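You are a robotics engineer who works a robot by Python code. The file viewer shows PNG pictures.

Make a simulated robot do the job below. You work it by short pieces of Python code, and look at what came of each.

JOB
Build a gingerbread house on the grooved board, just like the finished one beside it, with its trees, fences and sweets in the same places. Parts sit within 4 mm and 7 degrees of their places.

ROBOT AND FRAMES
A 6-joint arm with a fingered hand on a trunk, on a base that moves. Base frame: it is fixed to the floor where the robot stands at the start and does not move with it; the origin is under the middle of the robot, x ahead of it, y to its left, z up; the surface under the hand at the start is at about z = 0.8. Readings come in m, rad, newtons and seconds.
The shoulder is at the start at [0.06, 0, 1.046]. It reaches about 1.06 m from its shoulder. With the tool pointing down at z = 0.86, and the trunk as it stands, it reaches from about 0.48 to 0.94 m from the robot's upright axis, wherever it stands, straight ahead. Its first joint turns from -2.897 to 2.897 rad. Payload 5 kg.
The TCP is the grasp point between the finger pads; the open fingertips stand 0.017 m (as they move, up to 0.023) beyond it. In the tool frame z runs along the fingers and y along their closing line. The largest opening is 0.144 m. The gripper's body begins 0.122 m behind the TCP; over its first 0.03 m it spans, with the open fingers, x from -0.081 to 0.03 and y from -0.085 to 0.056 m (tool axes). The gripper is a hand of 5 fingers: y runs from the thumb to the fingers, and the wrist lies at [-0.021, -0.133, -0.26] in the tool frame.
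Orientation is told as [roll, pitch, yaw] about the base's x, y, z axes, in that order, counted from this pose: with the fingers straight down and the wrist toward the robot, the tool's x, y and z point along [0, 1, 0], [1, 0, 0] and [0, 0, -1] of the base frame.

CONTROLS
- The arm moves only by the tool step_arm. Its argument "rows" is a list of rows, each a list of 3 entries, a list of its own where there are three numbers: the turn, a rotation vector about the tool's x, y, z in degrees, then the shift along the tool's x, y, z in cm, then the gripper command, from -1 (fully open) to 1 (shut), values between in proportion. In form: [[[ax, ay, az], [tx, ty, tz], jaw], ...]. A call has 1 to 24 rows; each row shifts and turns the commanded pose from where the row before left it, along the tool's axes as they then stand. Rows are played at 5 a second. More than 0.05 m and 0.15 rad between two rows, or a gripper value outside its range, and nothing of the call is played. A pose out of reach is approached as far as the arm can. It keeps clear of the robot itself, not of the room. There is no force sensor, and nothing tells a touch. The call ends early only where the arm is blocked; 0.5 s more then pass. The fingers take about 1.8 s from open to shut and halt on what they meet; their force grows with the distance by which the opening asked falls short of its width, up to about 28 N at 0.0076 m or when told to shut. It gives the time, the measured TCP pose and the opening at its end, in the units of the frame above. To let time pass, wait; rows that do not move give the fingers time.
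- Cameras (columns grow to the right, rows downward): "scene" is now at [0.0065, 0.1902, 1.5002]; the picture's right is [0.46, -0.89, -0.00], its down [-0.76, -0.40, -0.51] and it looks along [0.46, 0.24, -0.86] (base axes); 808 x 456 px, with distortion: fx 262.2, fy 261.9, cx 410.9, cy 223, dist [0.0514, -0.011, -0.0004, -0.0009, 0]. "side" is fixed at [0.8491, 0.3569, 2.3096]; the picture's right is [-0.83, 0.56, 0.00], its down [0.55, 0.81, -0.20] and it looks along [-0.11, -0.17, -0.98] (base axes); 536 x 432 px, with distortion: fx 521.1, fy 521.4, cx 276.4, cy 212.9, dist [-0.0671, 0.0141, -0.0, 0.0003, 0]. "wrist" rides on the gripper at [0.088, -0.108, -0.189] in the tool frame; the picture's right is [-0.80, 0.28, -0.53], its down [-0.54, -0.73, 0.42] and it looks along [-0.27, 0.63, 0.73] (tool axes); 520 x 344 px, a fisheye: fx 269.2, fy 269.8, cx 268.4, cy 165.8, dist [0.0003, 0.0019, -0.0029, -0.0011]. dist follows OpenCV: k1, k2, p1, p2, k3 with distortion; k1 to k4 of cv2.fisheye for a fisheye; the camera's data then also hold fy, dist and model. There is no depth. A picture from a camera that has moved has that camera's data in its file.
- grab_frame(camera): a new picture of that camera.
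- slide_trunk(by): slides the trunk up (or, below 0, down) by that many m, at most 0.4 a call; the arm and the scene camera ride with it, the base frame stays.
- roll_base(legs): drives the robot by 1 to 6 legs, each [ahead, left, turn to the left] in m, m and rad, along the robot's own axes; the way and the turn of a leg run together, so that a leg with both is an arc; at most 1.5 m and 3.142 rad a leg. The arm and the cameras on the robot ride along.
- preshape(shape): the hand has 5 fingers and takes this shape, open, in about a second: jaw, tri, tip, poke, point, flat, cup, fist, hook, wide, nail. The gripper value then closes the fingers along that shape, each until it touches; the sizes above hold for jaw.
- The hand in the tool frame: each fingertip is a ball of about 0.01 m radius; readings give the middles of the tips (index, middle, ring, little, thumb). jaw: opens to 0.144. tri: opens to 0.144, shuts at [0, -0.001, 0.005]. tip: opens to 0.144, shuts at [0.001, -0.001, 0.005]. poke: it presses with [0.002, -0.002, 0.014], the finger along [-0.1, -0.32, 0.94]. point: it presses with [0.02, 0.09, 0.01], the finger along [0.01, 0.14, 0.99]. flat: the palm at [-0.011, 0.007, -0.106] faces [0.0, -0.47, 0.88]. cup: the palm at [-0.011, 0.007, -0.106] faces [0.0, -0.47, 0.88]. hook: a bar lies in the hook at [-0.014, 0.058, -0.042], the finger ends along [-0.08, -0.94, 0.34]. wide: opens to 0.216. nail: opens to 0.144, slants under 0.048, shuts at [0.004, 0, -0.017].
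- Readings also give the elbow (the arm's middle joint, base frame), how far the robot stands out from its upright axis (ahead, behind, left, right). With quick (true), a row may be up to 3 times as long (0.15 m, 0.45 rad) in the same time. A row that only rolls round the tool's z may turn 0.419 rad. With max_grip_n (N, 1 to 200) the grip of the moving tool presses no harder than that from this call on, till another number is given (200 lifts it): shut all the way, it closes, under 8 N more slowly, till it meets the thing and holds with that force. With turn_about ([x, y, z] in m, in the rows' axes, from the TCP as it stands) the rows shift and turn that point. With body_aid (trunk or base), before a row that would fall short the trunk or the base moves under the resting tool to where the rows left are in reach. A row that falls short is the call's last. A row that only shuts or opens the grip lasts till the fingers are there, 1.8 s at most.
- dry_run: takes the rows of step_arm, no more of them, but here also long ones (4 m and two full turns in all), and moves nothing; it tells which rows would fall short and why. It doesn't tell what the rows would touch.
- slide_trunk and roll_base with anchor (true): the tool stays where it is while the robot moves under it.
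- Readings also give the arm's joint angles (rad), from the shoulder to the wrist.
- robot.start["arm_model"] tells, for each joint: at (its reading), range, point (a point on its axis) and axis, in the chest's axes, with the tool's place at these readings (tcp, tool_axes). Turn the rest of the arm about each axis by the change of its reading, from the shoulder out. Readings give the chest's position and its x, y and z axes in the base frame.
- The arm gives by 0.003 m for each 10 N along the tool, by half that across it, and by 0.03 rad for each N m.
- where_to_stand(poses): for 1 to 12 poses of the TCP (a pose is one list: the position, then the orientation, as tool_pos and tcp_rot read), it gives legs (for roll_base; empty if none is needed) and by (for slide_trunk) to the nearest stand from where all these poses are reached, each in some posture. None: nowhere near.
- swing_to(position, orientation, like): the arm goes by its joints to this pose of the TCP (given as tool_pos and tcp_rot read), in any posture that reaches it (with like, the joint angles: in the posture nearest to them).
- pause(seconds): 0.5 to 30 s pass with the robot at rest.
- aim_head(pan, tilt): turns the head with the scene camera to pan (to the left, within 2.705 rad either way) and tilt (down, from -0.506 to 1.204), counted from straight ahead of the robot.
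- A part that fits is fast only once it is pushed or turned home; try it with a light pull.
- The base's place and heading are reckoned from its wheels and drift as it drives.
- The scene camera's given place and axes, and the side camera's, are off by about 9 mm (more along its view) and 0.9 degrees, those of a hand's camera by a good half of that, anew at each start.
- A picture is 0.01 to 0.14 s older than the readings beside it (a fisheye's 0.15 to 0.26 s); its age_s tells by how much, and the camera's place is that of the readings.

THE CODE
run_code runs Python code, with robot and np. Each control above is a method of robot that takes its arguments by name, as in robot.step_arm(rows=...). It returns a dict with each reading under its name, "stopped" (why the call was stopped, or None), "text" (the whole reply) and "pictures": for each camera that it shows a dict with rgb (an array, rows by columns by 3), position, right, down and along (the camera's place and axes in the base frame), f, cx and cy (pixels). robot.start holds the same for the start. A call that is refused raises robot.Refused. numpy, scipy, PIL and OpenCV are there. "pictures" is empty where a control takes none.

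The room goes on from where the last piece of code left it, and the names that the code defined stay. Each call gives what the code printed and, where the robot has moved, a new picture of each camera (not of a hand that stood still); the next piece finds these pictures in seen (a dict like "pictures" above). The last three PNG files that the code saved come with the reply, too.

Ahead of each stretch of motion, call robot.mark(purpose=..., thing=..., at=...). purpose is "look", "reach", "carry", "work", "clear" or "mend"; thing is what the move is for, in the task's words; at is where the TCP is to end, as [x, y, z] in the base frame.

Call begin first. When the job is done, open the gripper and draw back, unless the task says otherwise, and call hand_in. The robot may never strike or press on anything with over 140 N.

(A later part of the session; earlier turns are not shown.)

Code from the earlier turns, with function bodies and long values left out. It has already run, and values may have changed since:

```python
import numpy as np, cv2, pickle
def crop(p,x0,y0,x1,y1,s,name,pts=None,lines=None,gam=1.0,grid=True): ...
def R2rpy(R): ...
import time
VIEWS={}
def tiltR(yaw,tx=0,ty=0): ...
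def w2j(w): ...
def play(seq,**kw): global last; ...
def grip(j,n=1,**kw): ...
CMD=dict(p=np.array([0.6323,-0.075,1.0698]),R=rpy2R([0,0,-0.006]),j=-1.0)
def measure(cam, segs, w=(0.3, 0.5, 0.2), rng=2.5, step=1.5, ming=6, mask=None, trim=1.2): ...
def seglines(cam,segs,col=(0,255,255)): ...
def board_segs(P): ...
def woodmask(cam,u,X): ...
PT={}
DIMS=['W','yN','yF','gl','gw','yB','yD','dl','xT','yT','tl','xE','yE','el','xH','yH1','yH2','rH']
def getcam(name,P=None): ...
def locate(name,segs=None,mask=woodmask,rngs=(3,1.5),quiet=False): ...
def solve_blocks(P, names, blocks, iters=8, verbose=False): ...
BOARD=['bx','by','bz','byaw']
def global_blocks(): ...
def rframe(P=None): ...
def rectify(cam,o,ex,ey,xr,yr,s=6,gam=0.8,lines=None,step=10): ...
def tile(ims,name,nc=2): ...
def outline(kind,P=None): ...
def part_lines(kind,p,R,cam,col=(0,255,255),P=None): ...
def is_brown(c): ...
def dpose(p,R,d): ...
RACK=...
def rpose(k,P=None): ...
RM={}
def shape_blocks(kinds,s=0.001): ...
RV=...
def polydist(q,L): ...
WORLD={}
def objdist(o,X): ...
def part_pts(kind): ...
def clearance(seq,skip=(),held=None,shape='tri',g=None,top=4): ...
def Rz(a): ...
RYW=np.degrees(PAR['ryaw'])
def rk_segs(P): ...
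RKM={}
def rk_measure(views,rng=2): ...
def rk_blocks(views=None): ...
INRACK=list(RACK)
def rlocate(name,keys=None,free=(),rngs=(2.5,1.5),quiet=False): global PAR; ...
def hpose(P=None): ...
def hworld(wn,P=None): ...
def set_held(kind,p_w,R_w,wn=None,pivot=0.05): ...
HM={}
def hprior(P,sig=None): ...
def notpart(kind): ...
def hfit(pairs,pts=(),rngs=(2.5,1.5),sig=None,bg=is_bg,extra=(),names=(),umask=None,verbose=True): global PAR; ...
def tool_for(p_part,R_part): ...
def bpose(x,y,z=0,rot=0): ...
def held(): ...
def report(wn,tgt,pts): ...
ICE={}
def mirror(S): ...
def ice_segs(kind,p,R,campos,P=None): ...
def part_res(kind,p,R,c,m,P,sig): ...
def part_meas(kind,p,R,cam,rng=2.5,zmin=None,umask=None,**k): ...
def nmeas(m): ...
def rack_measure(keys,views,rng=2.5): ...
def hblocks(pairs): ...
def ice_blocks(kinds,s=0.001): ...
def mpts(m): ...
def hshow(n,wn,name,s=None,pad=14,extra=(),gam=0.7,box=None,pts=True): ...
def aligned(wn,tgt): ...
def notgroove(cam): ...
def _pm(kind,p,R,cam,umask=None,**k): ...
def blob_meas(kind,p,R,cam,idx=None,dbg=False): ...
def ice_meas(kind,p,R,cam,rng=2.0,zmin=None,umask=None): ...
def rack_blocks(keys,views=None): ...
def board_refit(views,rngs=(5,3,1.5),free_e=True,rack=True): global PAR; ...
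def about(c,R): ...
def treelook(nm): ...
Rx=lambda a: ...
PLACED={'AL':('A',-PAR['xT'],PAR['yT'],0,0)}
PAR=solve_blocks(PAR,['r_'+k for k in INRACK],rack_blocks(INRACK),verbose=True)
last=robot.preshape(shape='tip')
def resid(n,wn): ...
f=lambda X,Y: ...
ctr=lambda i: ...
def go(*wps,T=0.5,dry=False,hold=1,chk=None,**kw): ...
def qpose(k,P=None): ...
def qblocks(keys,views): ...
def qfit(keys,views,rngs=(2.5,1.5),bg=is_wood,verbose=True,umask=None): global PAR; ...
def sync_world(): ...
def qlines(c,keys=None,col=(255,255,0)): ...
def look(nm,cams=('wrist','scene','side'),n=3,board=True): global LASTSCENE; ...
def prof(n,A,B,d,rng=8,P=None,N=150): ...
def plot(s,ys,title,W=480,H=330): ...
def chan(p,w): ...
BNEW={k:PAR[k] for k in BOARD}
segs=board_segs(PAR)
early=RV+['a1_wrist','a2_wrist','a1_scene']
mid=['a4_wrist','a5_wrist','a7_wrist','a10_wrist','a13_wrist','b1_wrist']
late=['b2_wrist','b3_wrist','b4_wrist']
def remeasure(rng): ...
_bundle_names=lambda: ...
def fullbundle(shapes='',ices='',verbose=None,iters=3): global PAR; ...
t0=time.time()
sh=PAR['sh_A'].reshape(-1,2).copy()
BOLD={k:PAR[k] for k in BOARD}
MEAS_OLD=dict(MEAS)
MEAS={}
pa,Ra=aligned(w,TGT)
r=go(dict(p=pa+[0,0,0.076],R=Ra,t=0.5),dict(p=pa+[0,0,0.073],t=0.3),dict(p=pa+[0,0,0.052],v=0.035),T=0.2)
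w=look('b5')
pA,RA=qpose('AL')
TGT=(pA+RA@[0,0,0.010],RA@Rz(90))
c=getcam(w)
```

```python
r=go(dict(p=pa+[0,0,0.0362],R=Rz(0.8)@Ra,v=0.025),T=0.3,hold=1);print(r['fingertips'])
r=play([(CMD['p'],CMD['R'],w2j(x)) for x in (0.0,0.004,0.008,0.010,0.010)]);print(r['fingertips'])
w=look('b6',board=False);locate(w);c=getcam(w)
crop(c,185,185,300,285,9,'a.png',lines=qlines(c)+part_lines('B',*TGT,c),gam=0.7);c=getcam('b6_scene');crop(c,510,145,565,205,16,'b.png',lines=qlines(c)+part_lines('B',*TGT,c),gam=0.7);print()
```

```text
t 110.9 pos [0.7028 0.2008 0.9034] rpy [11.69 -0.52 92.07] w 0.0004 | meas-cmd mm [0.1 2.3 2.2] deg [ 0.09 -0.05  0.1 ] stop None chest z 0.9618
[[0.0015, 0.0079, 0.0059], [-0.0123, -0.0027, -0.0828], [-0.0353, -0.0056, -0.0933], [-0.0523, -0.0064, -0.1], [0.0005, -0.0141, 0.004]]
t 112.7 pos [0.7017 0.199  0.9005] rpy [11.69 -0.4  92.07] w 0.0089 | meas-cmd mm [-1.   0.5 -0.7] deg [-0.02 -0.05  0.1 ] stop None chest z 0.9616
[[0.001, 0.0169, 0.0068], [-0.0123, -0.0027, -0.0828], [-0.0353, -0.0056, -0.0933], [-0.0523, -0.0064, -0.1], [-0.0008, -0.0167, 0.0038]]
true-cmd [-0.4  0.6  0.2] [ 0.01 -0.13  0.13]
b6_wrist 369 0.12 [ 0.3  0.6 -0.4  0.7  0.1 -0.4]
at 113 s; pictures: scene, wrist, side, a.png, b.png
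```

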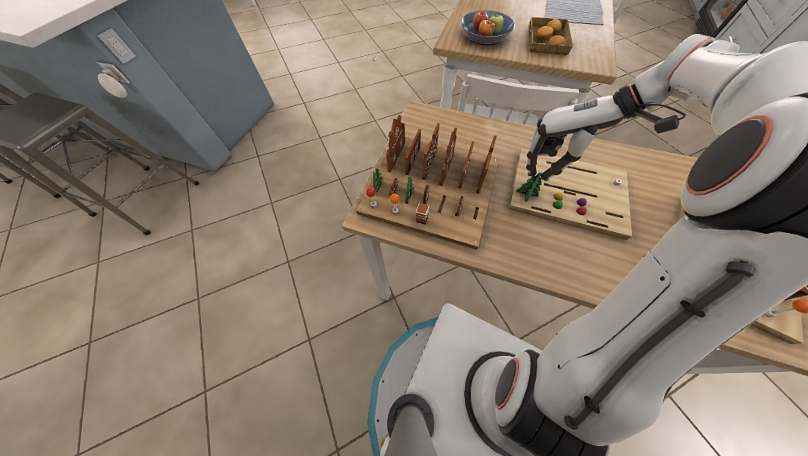

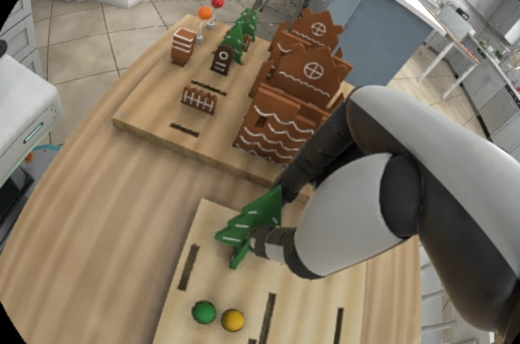

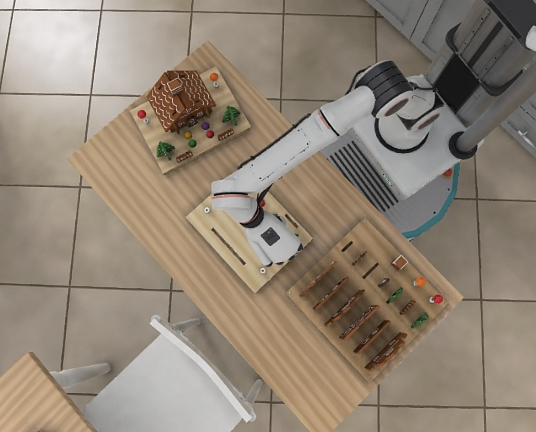

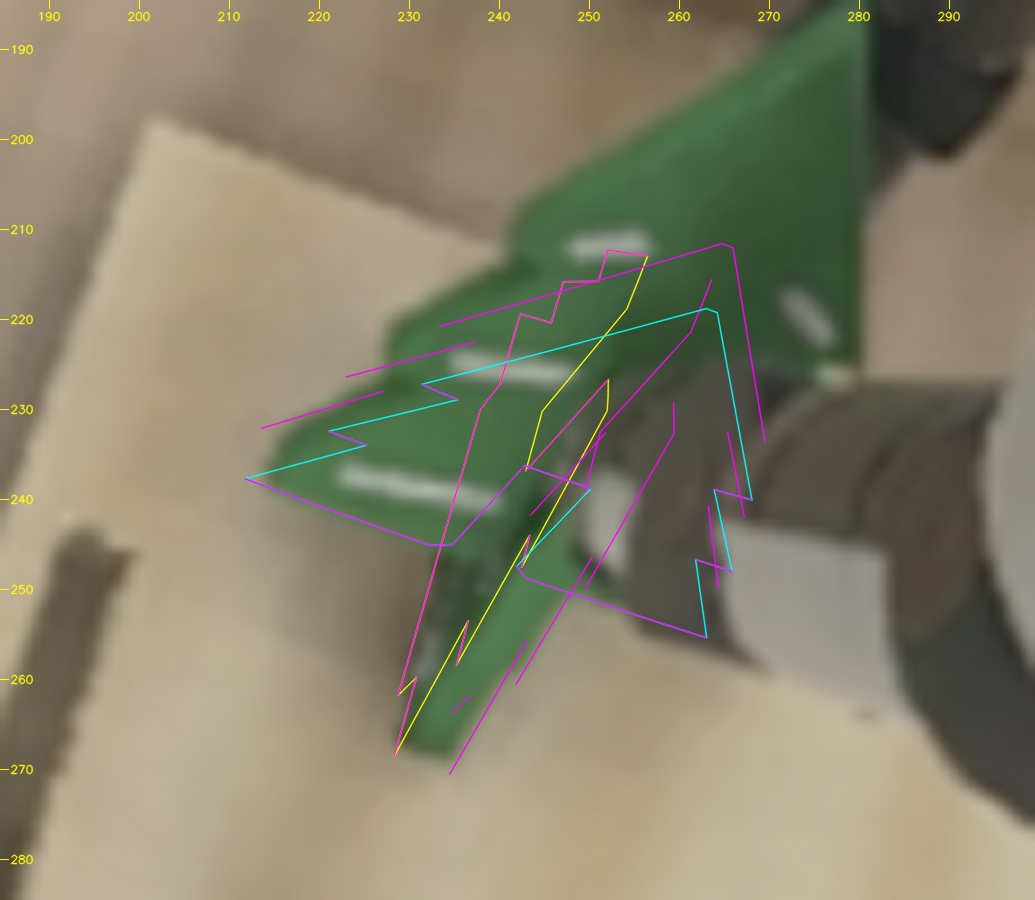

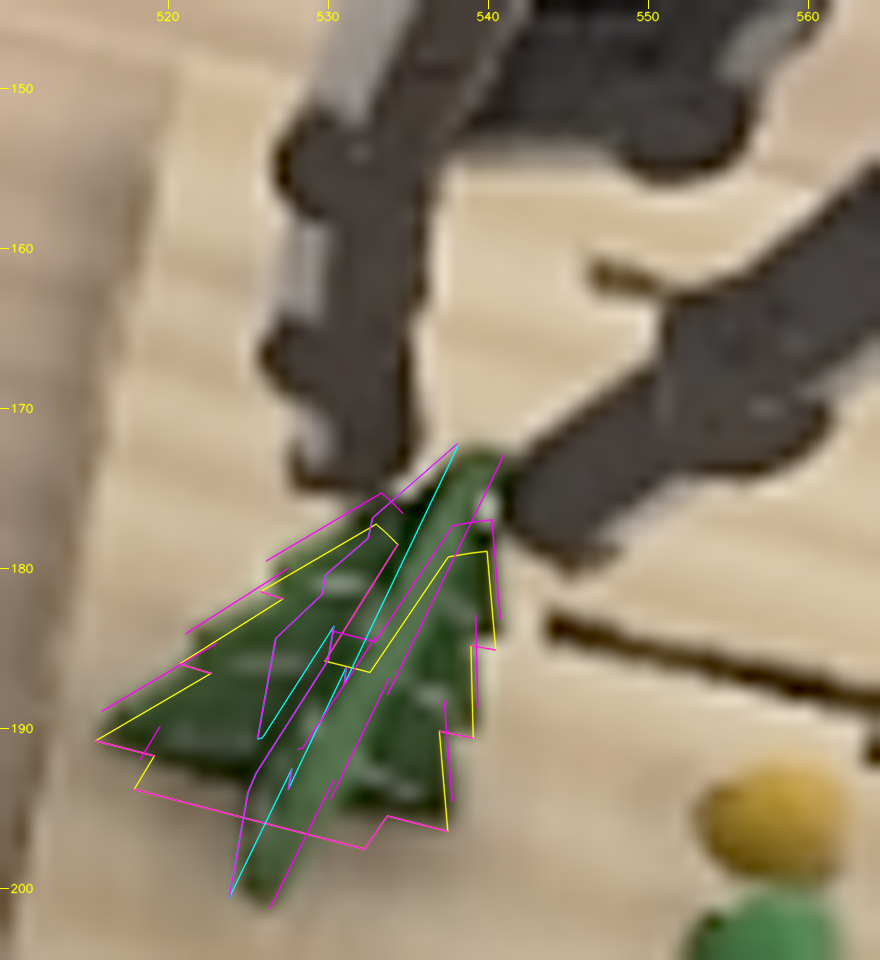

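```python
PLACED['BL']=('B',-PAR['xT'],PAR['yT'],0.010,90);sync_world()
pT,RT=rpose('F1');Rg=tiltR(RYW+90);pg=pT+[0,0,0.024]-Rg@[0.0008,-0.0008,0]
robot.mark(purpose="clear",thing="upper tree half",at=(CMD['p']+[0,0,0.045]).tolist())
r=go(dict(j=w2j(0.02),t=0.3),dict(p=CMD['p']+[0,0,0.045],v=0.1),hold=0,T=0.3)
robot.mark(purpose="reach",thing="fence",at=pg.tolist())
r=go(dict(p=[0.60,0.265,0.94],R=Rg),dict(p=pg+[0,0,0.06]),dict(p=pg+[0,0,0.035],v=0.08),hold=2,chk=dict(shape='tip'))
w=look('f1');qfit(['AL','BL'],['f1_scene','f1_side'])
o,R=rframe()
def rv2(n,k,xr,yr,s=8,lines=None):
    p,R=rpose(k);return rectify(getcam(n),p-0.0036*R[:,1],R[:,0],R[:,2],xr,yr,s=s,lines=lines)
tile([rv2('b4_wrist','F1',(-35,35),(-8,40)),rv2(w,'F1',(-35,35),(-8,40)),rv2('b4_wrist','Dr',(-35,35),(-8,60)),rv2(w,'Dr',(-35,35),(-8,60))],'a.png',2)
c=getcam('f1_scene');crop(c,505,160,565,215,16,'b.png',lines=qlines(c),gam=0.7);print()
```

```text
t 114.9 pos [0.7019 0.2001 0.9459] rpy [11.69 -0.4  92.07] w 0.0179 | meas-cmd mm [-0.8  1.6 -0.3] deg [-0.02 -0.05  0.1 ] stop None chest z 0.9617
clear: [('F1', np.float64(17.2), 9.5, [0.0, -21.0, 5.0]), ('BL', np.float64(25.9), 1.0, [0.0, -21.0, 5.0]), ('R1', np.float64(33.0), 9.5, [-54.0, -18.0, -80.0]), ('AL', np.float64(41.4), 1.0, [0.0, -21.0, 5.0])]
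t 118.2 pos [0.5638 0.3531 0.8778] rpy [ 0.06 -0.23 98.2 ] w 0.0179 | meas-cmd mm [-0.7  0.8  0. ] deg [0.22 0.09 0.16] stop None chest z 0.9618
numpy/_core/fromnumeric.py:3860: RuntimeWarning: Mean of empty slice.
  return _methods._mean(a, axis=axis, dtype=dtype,
numpy/_core/_methods.py:144: RuntimeWarning: invalid value encountered in scalar divide
  ret = ret.dtype.type(ret / rcount)
board [762.1  94.1] 7.9 sd [array([0.11]), array([0.17]), array([1.16])] {'f1_wrist': (0, np.float64(nan)), 'f1_scene': (177, np.float64(0.11)), 'f1_side': (428, np.float64(0.07))}
true-cmd [-0.2  1.   0.3] [0.18 0.12 0.11]
AL [-0.3 -0.1  0.2] [ 0.7 -0.  -0.1] sd [0.6 0.6 0.4] [1.2 0.2 0.8] {'f1_scene': 17, 'f1_side': 7}
BL [-0.1 -0.4  0. ] [ 1.2 -0.  -0.1] sd [0.9 0.4 0.4] [1.  0.2 0.7] {'f1_scene': 7, 'f1_side': 13}
at 118 s; pictures: scene, wrist, side, a.png, b.png
```

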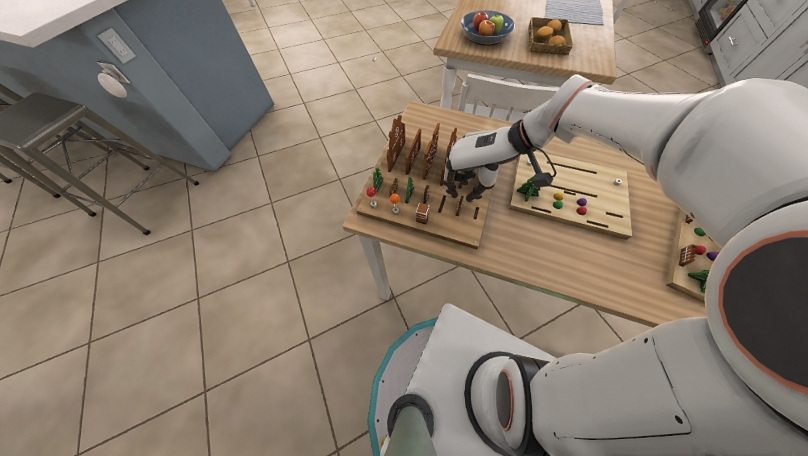

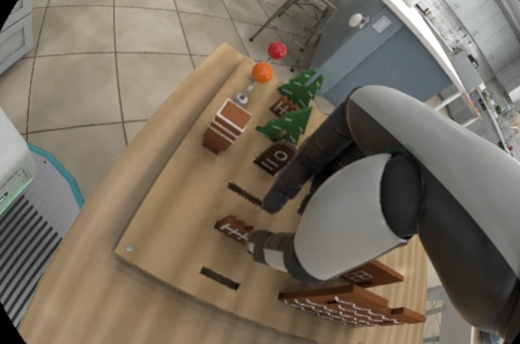

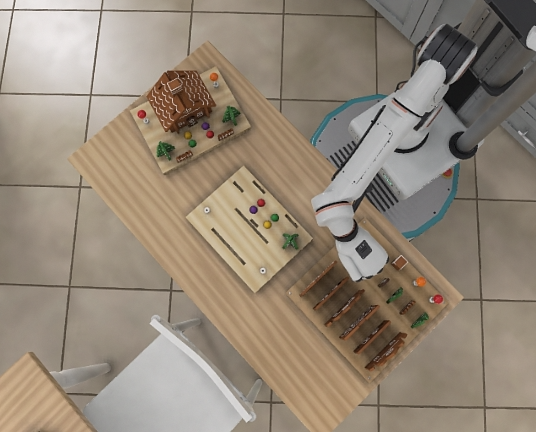

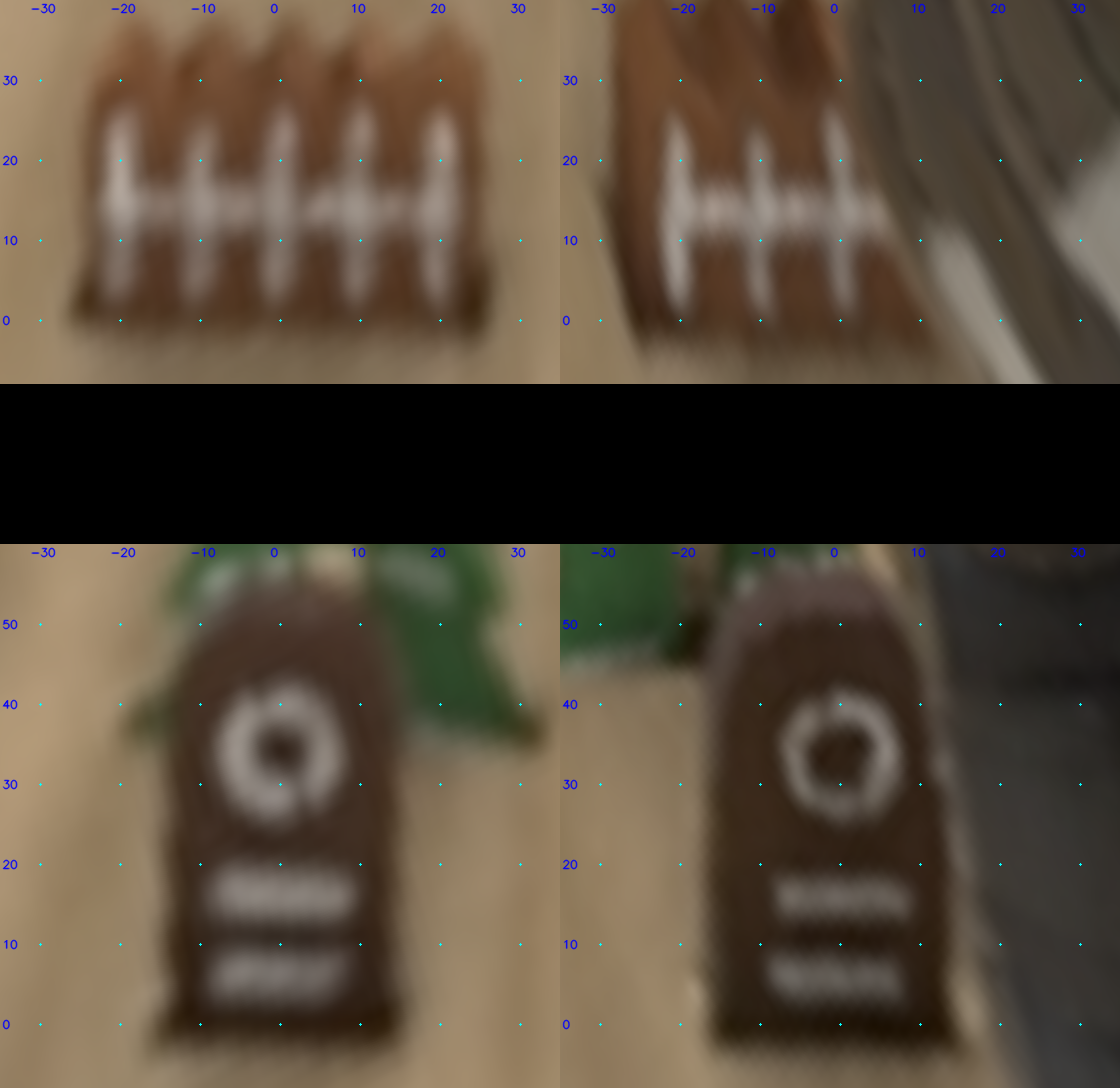

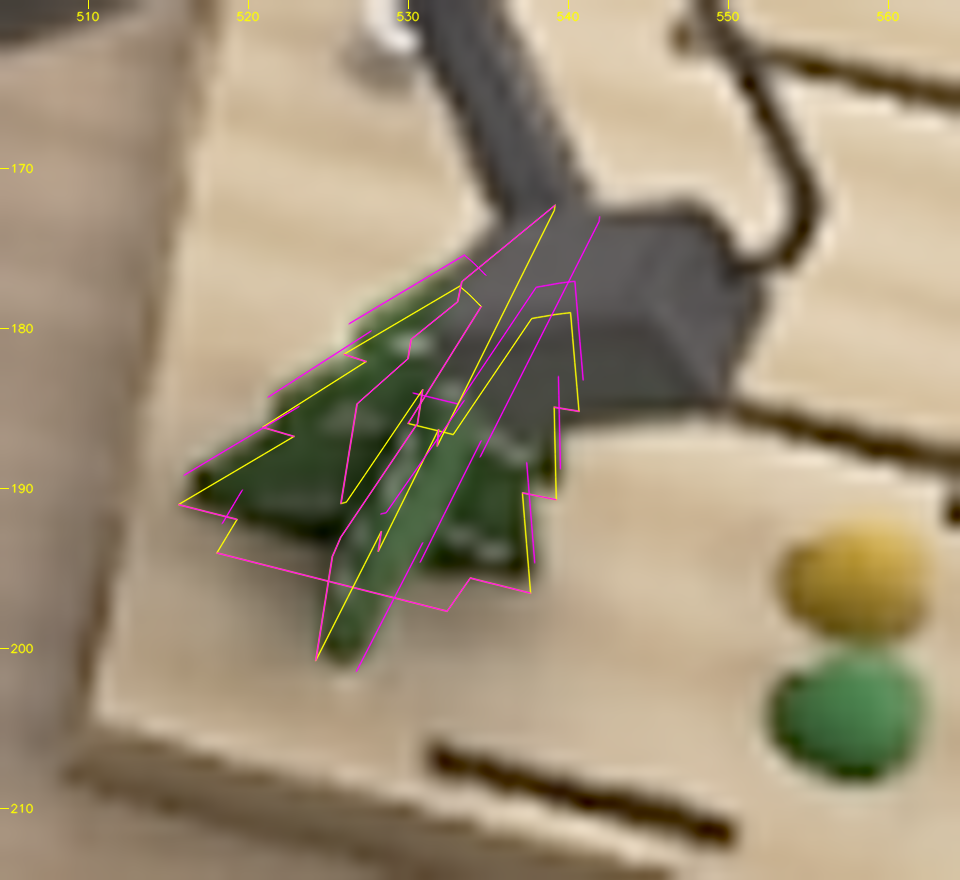

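```python
w=look('f0',cams=('wrist','scene','side'),board=False)
c=getcam(w)
L=sum([part_lines(RACK[k][0],*rpose(k),c) for k in ('F1','Dr')],[])
crop(c,100,40,460,344,3,'a.png',lines=L,gam=0.8)
crop(getcam('f0_scene'),200,60,700,400,2,'b.png',gam=0.8)
print(last['fingertips'],last['width'], np.degrees(PAR['byaw']))
seq=go(dict(p=pg,R=Rg,v=0.06),dry=True,chk=dict(shape='tip',skip=('F1',)))
```

```text
true-cmd [-0.2  1.   0.3] [0.17 0.12 0.1 ]
[[0.0012, 0.0194, 0.006], [-0.0135, -0.006, -0.0666], [-0.0359, -0.0105, -0.0794], [-0.0526, -0.0122, -0.0879], [-0.0001, -0.0205, 0.0041]] 0.0179 7.902104778554805
clear: [('R1', np.float64(11.0), 5.5, [-54.0, -18.0, -80.0]), ('S1', np.float64(17.2), 5.5, [-58.0, 5.0, -70.0]), ('G1', np.float64(29.4), 5.5, [-60.0, 30.0, -110.0]), ('Dr', np.float64(38.5), 5.5, [2.0, 45.0, -45.0])]
{'n': 6, 'err': np.float64(0.0), 'sv': np.float64(0.13), 'dq': np.float64(0.02), 'q': array([-0.3 ,  0.08,  0.  ,  2.12,  0.47,  1.17, -2.2 ])}
at 118 s; pictures: a.png, b.png
```

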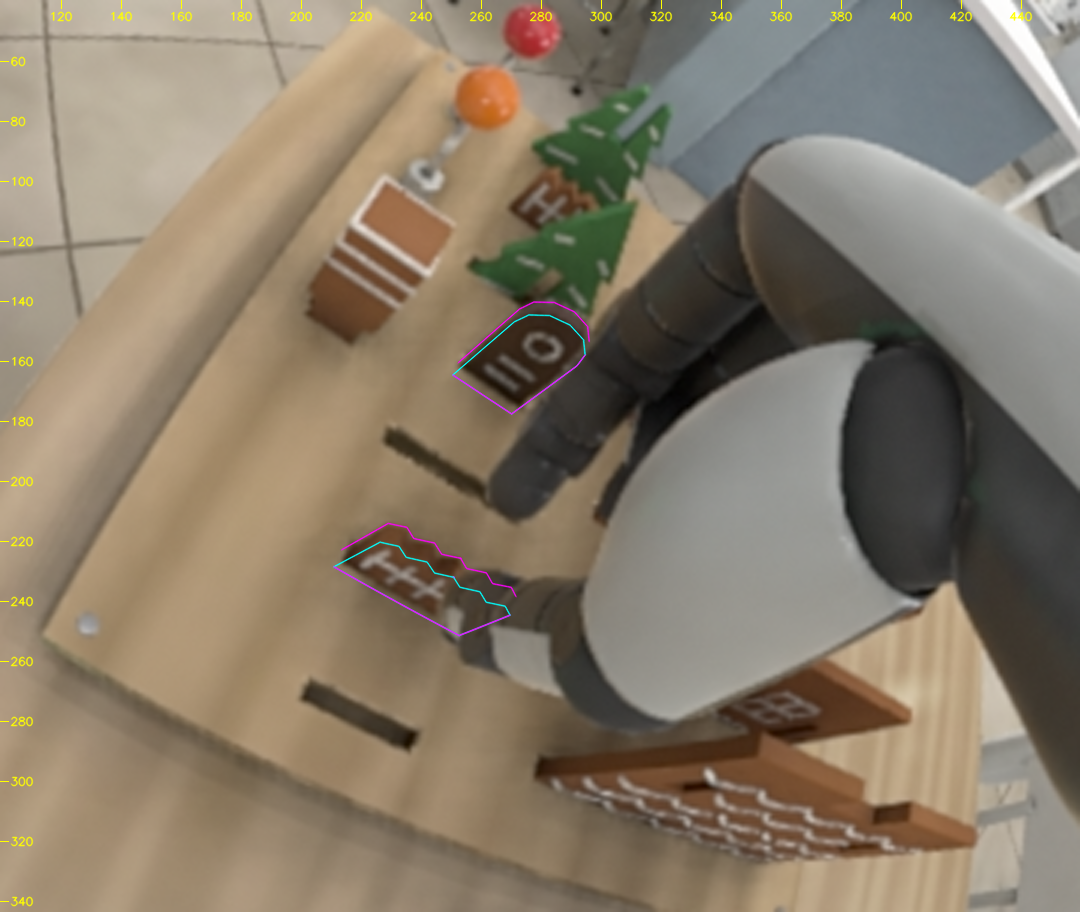

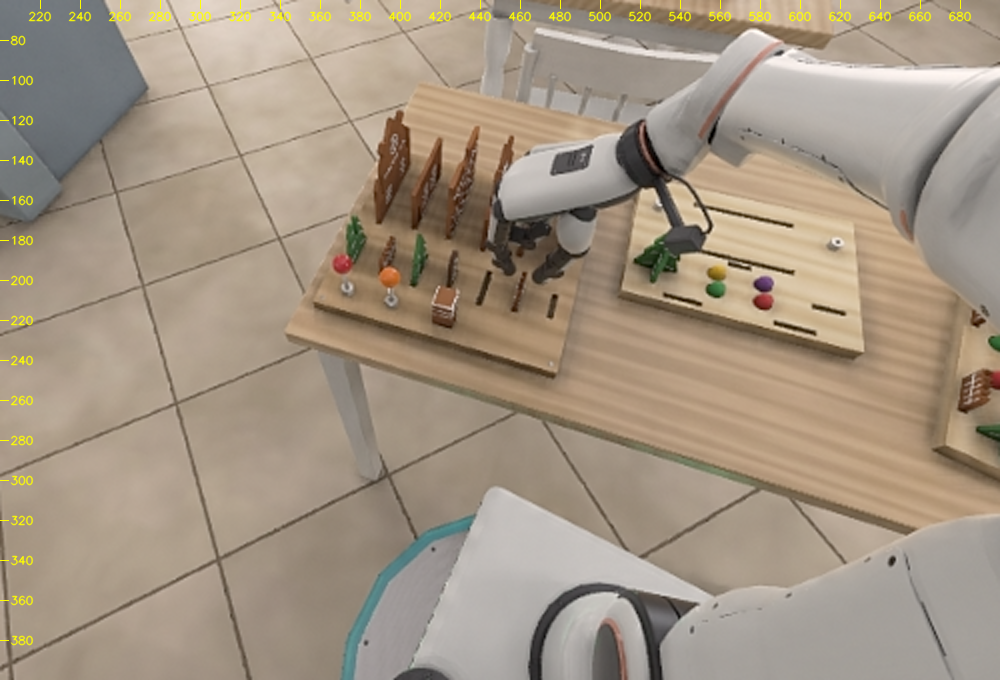

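```python
go(dict(p=pg,R=Rg,v=0.07),chk=dict(shape='tip',skip=('F1',)),hold=0)
r=grip(1.0,max_grip_n=6);print(r['fingertips'])
w=look('f1',cams=('wrist',),board=False)
set_held('F',*rpose('F1'),wn=w,pivot=0.019)
print(hpose())
ICE['F']=lambda P:np.array([[x,4,x,24] for x in (-20,-10,0,10,20)]+[[-18,14,-12,14],[-8,14,-2,14],[2,14,8,14],[12,14,18,14]])*1e-3
HM[w]=part_meas('F',*hworld(w),getcam(w))
hshow(w,w,'a.png',pad=25)
```

```text
clear: [('R1', np.float64(11.0), 4.5, [-54.0, -18.0, -80.0]), ('S1', np.float64(17.2), 4.5, [-58.0, 5.0, -70.0]), ('G1', np.float64(29.4), 4.5, [-60.0, 30.0, -110.0]), ('Dr', np.float64(38.5), 4.5, [2.0, 45.0, -45.0])]
t 119.4 pos [0.5626 0.3527 0.8438] rpy [ 0.17 -0.23 98.2 ] w 0.0179 | meas-cmd mm [-1.9  0.4  1. ] deg [0.2  0.2  0.16] stop None chest z 0.9618
t 120.5 pos [0.5627 0.3529 0.844 ] rpy [ 0.06 -0.23 98.2 ] w 0.0021 | meas-cmd mm [-1.8  0.6  1.2] deg [0.22 0.09 0.16] stop None chest z 0.9617
[[0.0017, 0.01, 0.0058], [-0.0126, -0.0054, -0.0698], [-0.035, -0.0101, -0.0813], [-0.0515, -0.0113, -0.0909], [0.0001, -0.0143, 0.0035]]
true-cmd [-1.2  0.2  0.8] [0.18 0.17 0.1 ]
(array([-0.0004, -0.0013,  0.0248]), array([[-1.    ,  0.0019,  0.0026],
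       [ 0.0019,  1.    ,  0.0043],
       [-0.0026,  0.0043, -1.    ]]))
at 121 s; pictures: scene, wrist, side, a.png
```

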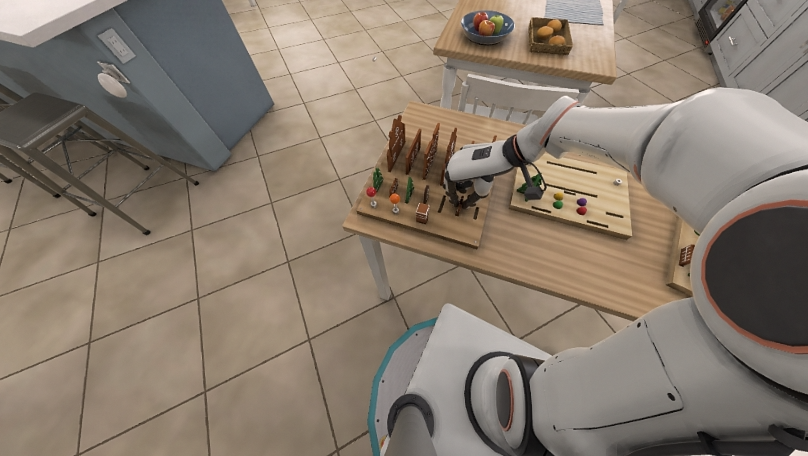

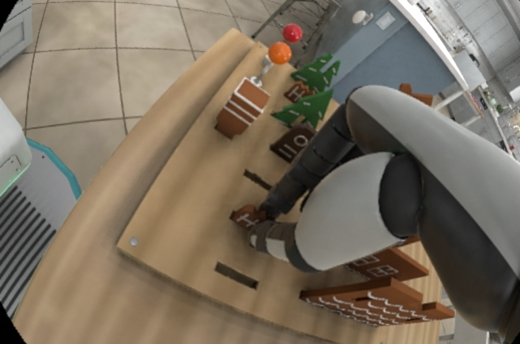

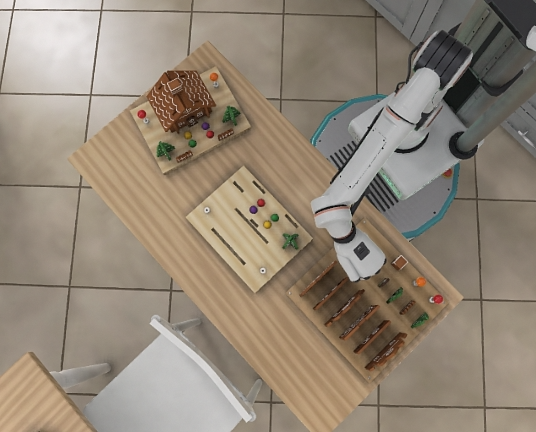

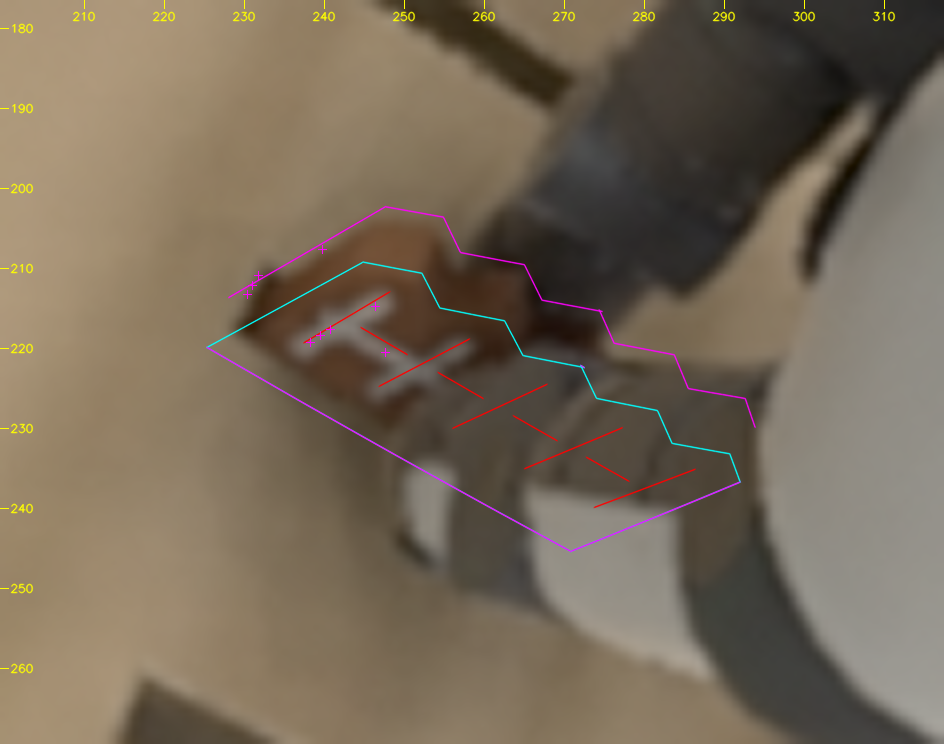

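```python
ims=[]
for n,k in (('f0_wrist','F1'),('f1_wrist','F1')):
    p,R=rpose(k);ims.append(rectify(getcam(n),p-R[:,1]*0.0035,R[:,0],R[:,2],(-35,35),(-15,40),s=8,lines=[outline('F')[0]*1000],step=5))
print([n for n in VIEWS if 'wrist' in n])
tile(ims,'a.png',1)
print(PAR['sh_F']*1000,PAR['r_F1']*1000)
```

```text
['v0_wrist', 'v1_wrist', 'v2_wrist', 'v3_wrist', 'v4_wrist', 'v5_wrist', 'v6_wrist', 'v7_wrist', 'v8_wrist', 'v9_wrist', 'v9b_wrist', 'v9c_wrist', 'p1_wrist', 'p2_wrist', 'y1_wrist', 'y2_wrist', 'y3_wrist', 'y4_wrist', 'g1_wrist', 'g2_wrist', 'g3_wrist', 'g4_wrist', 'a1_wrist', 'a2_wrist', 'a3_wrist', 'a4_wrist', 'a5_wrist', 'a6_wrist', 'a6b_wrist', 'a7_wrist', 'a8_wrist', 'a9_wrist', 'a10_wrist', 'a11_wrist', 'a12_wrist', 'a13_wrist', 'b1_wrist', 'b2_wrist', 'b3_wrist', 'b4_wrist', 'b5_wrist', 'b6_wrist', 'f1_wrist', 'f0_wrist']
[26.0163 -9.9633 24.5849 26.1801 19.8492 30.3924 15.1268 26.1563  9.844  30.6828  4.7837 26.4189 -0.2204 30.7329] [-0.3901 -0.5781 -0.6668 -0.7783 -0.0499  1.4701]
at 121 s; pictures: a.png
```

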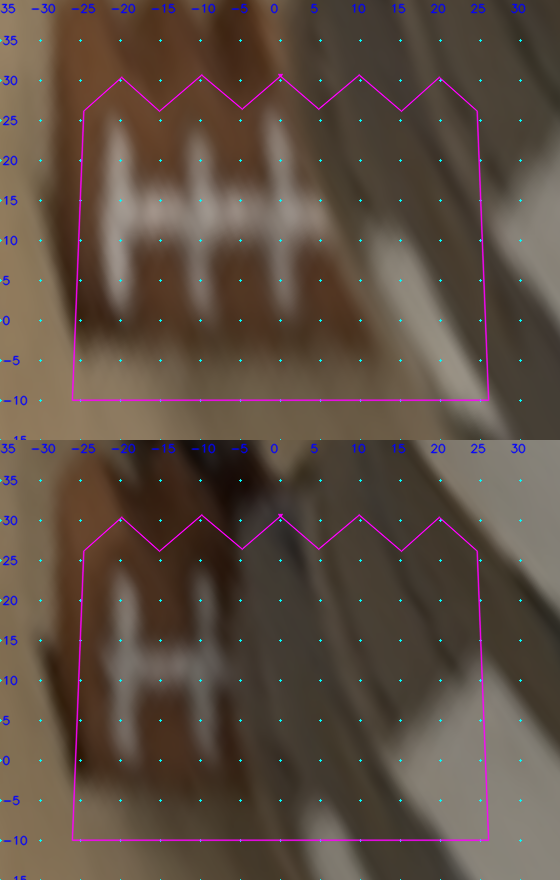

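```python
PAR['sh_F']=np.array([25,-10,25,26.2,20,30.6,15,26.2,10,30.6,5,26.2,0.01,30.6])*1e-3
ICE['F']=lambda P:np.array([[x,3,x,23] for x in (-20,-10,0,10,20)]+[[-17.5,13,-12.5,13],[-7.5,13,-2.5,13],[2.5,13,7.5,13],[12.5,13,17.5,13]])*1e-3
BY=np.degrees(PAR['byaw'])
set_held('F',*rpose('F1'),wn='f1_wrist',pivot=0.019)
hfit([('f1_wrist','f1_wrist')],sig=np.array([.001,.001,.0003,.04,.02,.04]))
INRACK.remove('F1');del WORLD['F1']
TGT=bpose(PAR['xE'],PAR['yE']);pt,Rt=tool_for(*TGT);print(pt,np.degrees(R2rpy(Rt)),PAR['el'])
Rt=tiltR(BY)
p0=CMD['p'].copy();up=np.array([0,0,1.])
wps=[dict(p=p0+up*0.016,v=0.05),dict(p=p0+up*0.06,v=0.15),dict(p=[0.60,0.20,0.915],R=tiltR(55)),dict(p=pt+up*0.05,R=Rt),dict(p=pt+up*0.016,v=0.08)]
seq=go(*wps,dry=True,chk=dict(shape='tip',held=held()))
```

```text
h [ 0.1 -0.5 -0. ] [1.5 0.6 0.8] sd [0.5 0.8 0.3] [1.7 1.  1.8] {'f1_wrist': (5, np.float64(0.09))}
[0.6804 0.0124 0.8445] [-0.447   1.2075  6.9574] 0.02590438943961938
clear: [('R1', np.float64(11.2), 0.0, [-54.0, -18.0, -80.0]), ('gR', np.float64(17.3), 19.5, 'part'), ('S1', np.float64(18.1), 0.0, [-58.0, 5.0, -70.0]), ('G1', np.float64(29.9), 0.0, [-60.0, 30.0, -110.0])]
{'n': 20, 'err': np.float64(0.0), 'sv': np.float64(0.06), 'dq': np.float64(0.11), 'q': array([ 0.34, -0.08,  0.  ,  2.24,  0.52,  0.55, -1.14])}
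at 121 s; pictures: none, as the robot has not moved
```

```python
robot.mark(purpose='carry',thing='fence',at=[float(x) for x in pt])
go(*wps,hold=2,chk=dict(shape='tip',held=held()))
w=look('f2')
hfit([(w,w)],sig=np.array([.001,.001,.0005,.05,.03,.05]))
TGT=bpose(PAR['xE'],PAR['yE']);report(w,TGT,[(-25,0,-10),(25,0,-10),(0,0,30)])
c=getcam(w);hshow(w,w,'a.png',pad=30,extra=seglines(c,board_segs(PAR),(0,255,0)))
hshow('f2_scene',w,'b.png',pad=25,extra=seglines(getcam('f2_scene'),board_segs(PAR),(0,255,0)),pts=False)
```

```text
clear: [('R1', np.float64(11.2), 0.0, [-54.0, -18.0, -80.0]), ('gR', np.float64(17.3), 19.5, 'part'), ('S1', np.float64(18.1), 0.0, [-58.0, 5.0, -70.0]), ('G1', np.float64(29.9), 0.0, [-60.0, 30.0, -110.0])]
t 125.1 pos [0.68   0.0122 0.8602] rpy [0.06 0.17 7.96] w 0.0032 | meas-cmd mm [-0.4 -0.2 -0.3] deg [0.03 0.18 0.06] stop None chest z 0.9603
board [762.1  94.1] 7.91 sd [array([0.11]), array([0.15]), array([0.99])] {'f2_wrist': (776, np.float64(0.08)), 'f2_scene': (172, np.float64(0.13)), 'f2_side': (367, np.float64(0.07))}
true-cmd [ 0.2 -0.1  0.3] [0.01 0.2  0.07]
h [0.4 0.9 0.1] [1.2 0.8 1.6] sd [0.6 0.8 0.5] [1.6 1.1 0.8] {'f2_wrist': (27, np.float64(0.12))}
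offsets [[0.1, 1.2, 16.7], [0.1, 2.8, 16.1], [0.6, 1.5, 16.4]] rot [0.7 0.7 1.7]
at 125 s; pictures: scene, wrist, side, a.png, b.png
```

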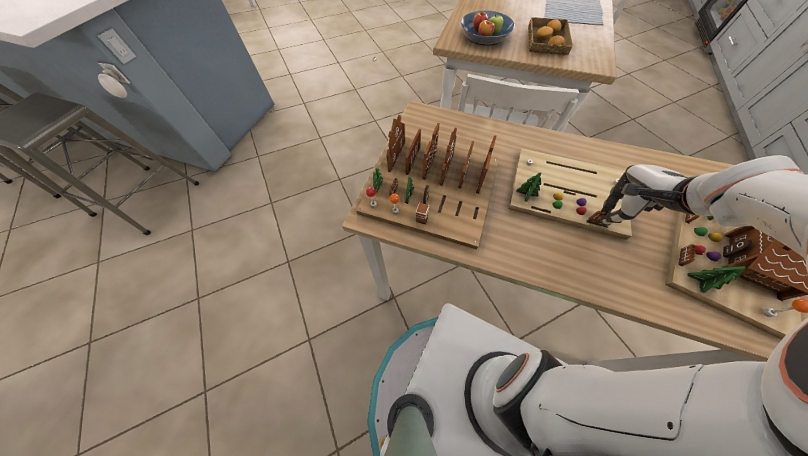

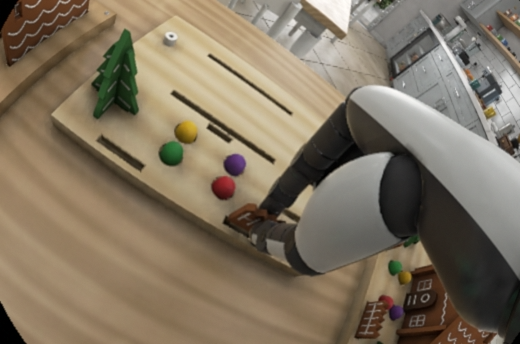

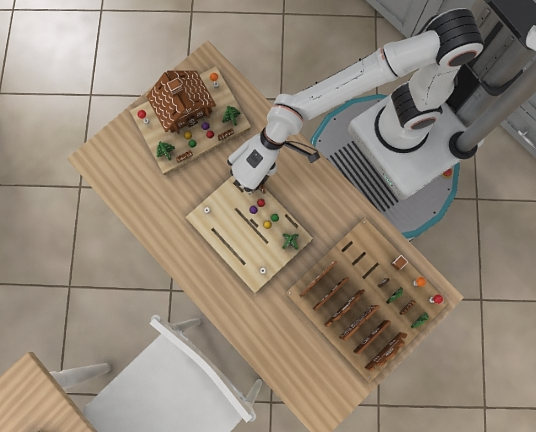

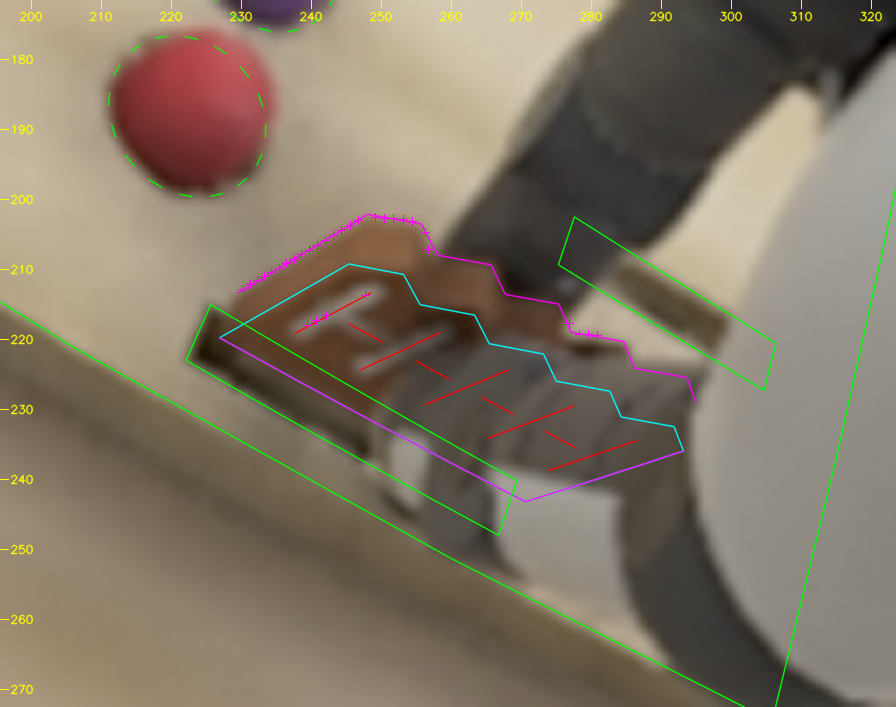

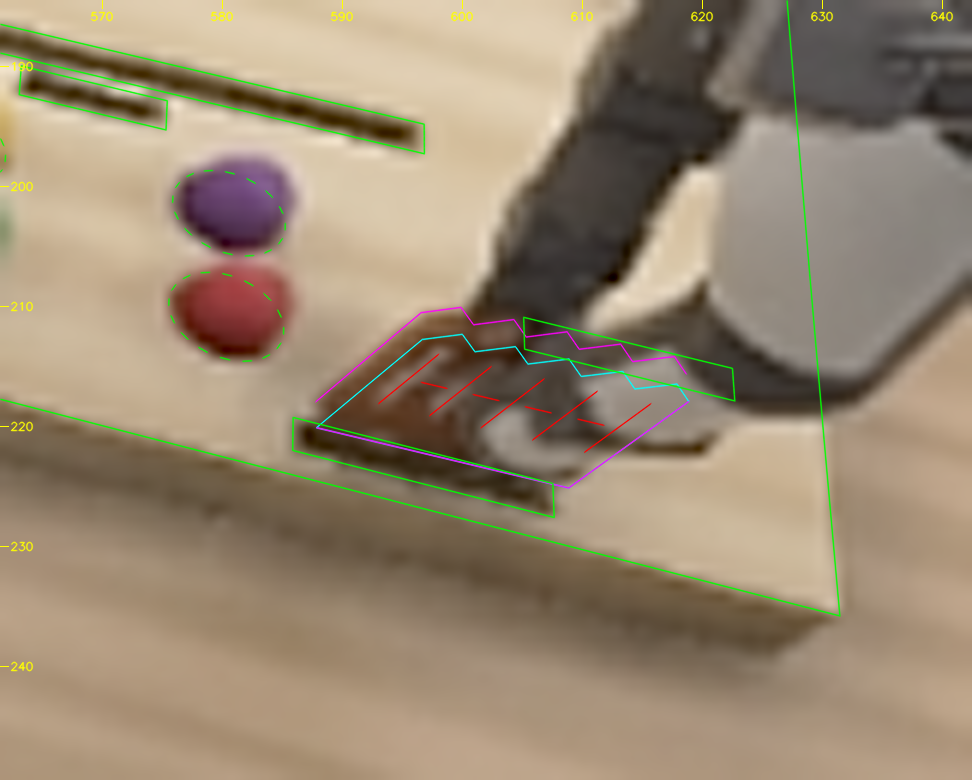

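```python
bgx=lambda c: not is_brown(c)
hfit([(w,w)],sig=np.array([.001,.001,.0005,.07,.03,.06]),bg=bgx);resid(w,w)
report(w,TGT,[(-25,0,-10),(25,0,-10),(0,0,30)])
c=getcam(w)
i1=crop(c,215,195,295,250,12,None,gam=0.6)
i2=hshow(w,w,None,s=12,box=(215,195,295,250),gam=0.6)
tile([i1,i2],'a.png',1);print(last['fingertips'])
crop(getcam('f2_side'),225,165,285,215,14,'b.png',gam=0.7,lines=part_lines('F',*hworld(w),getcam('f2_side')))
```

```text
h [0.5 0.9 0.2] [1.5 0.6 1.4] sd [0.6 0.9 0.5] [1.8 1.1 0.9] {'f2_wrist': (26, np.float64(0.11))}
{4: (2, 0.07), 5: (1, 0.39), 10: (2, -0.37), 11: (5, 0.13), 12: (16, -0.05)}
offsets [[0.2, 1.5, 16.6], [0.2, 2.9, 16.2], [0.6, 1.5, 16.4]] rot [1.  0.5 1.6]
[[0.0017, 0.01, 0.0058], [-0.0126, -0.0042, -0.0833], [-0.036, -0.0067, -0.093], [-0.0531, -0.0078, -0.0991], [0.0001, -0.0143, 0.0035]]
at 125 s; pictures: a.png, b.png
```

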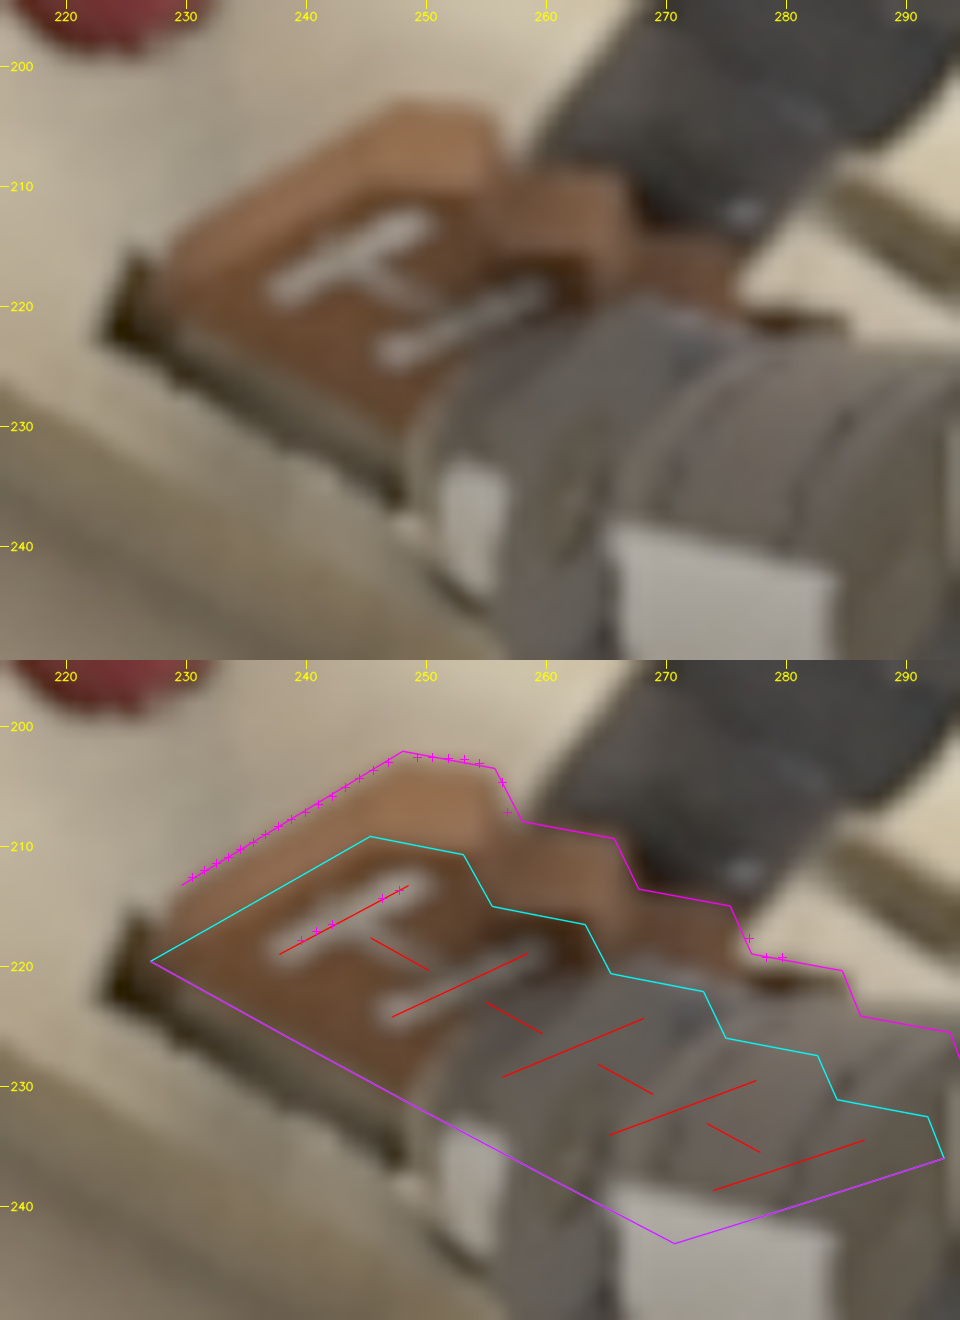

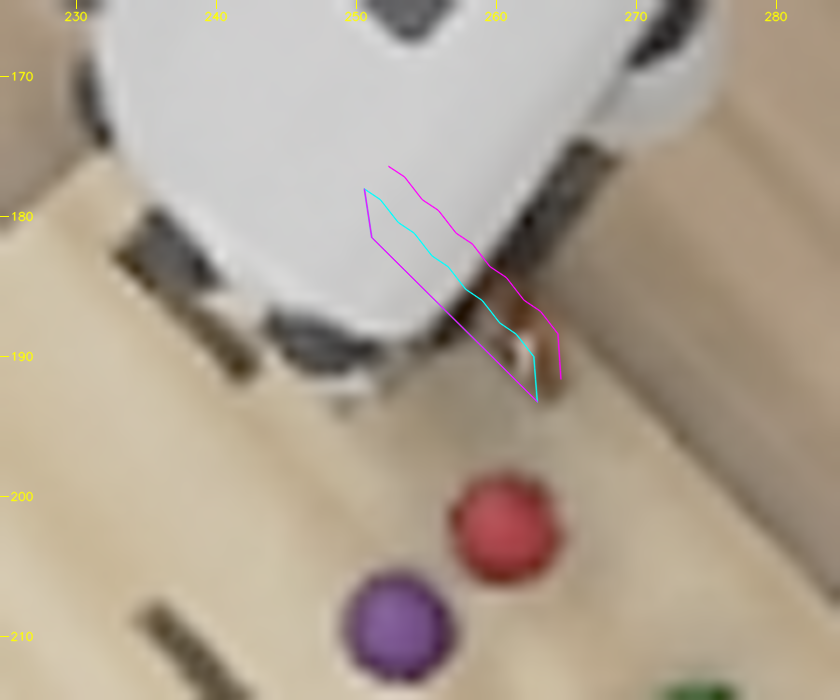

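```python
pa,Ra=aligned(w,TGT);print(pa-CMD['p'],np.degrees(R2rpy(Ra)))
go(dict(p=pa+up*0.0135,R=Ra,t=0.3),dict(p=pa+up*0.0065,v=0.015),hold=2,T=0.3,chk=dict(shape='tip',held=held()))
w=look('f3',cams=('wrist',))
hfit([(w,w)],sig=np.array([.001,.001,.001,.07,.03,.06]),bg=bgx)
TGT=bpose(PAR['xE'],PAR['yE']);report(w,TGT,[(-25,0,-10),(25,0,-10),(0,0,30)])
hshow(w,w,'a.png',s=12,box=(215,195,295,250),gam=0.6,extra=seglines(getcam(w),board_segs(PAR),(0,255,0)))
```

```text
[-0.0016  0.0003 -0.0164] [-0.5151  1.0148  6.3443]
clear: [('gR', np.float64(16.7), 0.0, 'part'), ('gP', np.float64(40.4), 5.5, [2.0, 19.0, -6.0]), ('gG', np.float64(65.8), 0.0, 'part'), ('gY', np.float64(80.1), 0.0, 'part')]
t 127.4 pos [0.6788 0.013  0.8522] rpy [-0.69  0.97  6.53] w 0.0032 | meas-cmd mm [0.  0.3 1.7] deg [-0.17 -0.06  0.19] stop None chest z 0.9603
board [761.6  94. ] 7.94 sd [array([0.52]), array([0.23]), array([1.53])] {'f3_wrist': (798, np.float64(0.1))}
true-cmd [-0.6  0.3  1.6] [-0.21 -0.05  0.26]
h [0.7 0.8 0.4] [2.7 1.4 0.7] sd [0.7 0.8 0.8] [1.6 1.2 0.8] {'f3_wrist': (23, np.float64(0.11))}
offsets [[-0.5, 0.7, 8.4], [-0.5, 0.3, 7.9], [-0.2, -0.6, 8.1]] rot [ 1.5  0.5 -0.5]
at 127 s; pictures: scene, wrist, side, a.png
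```

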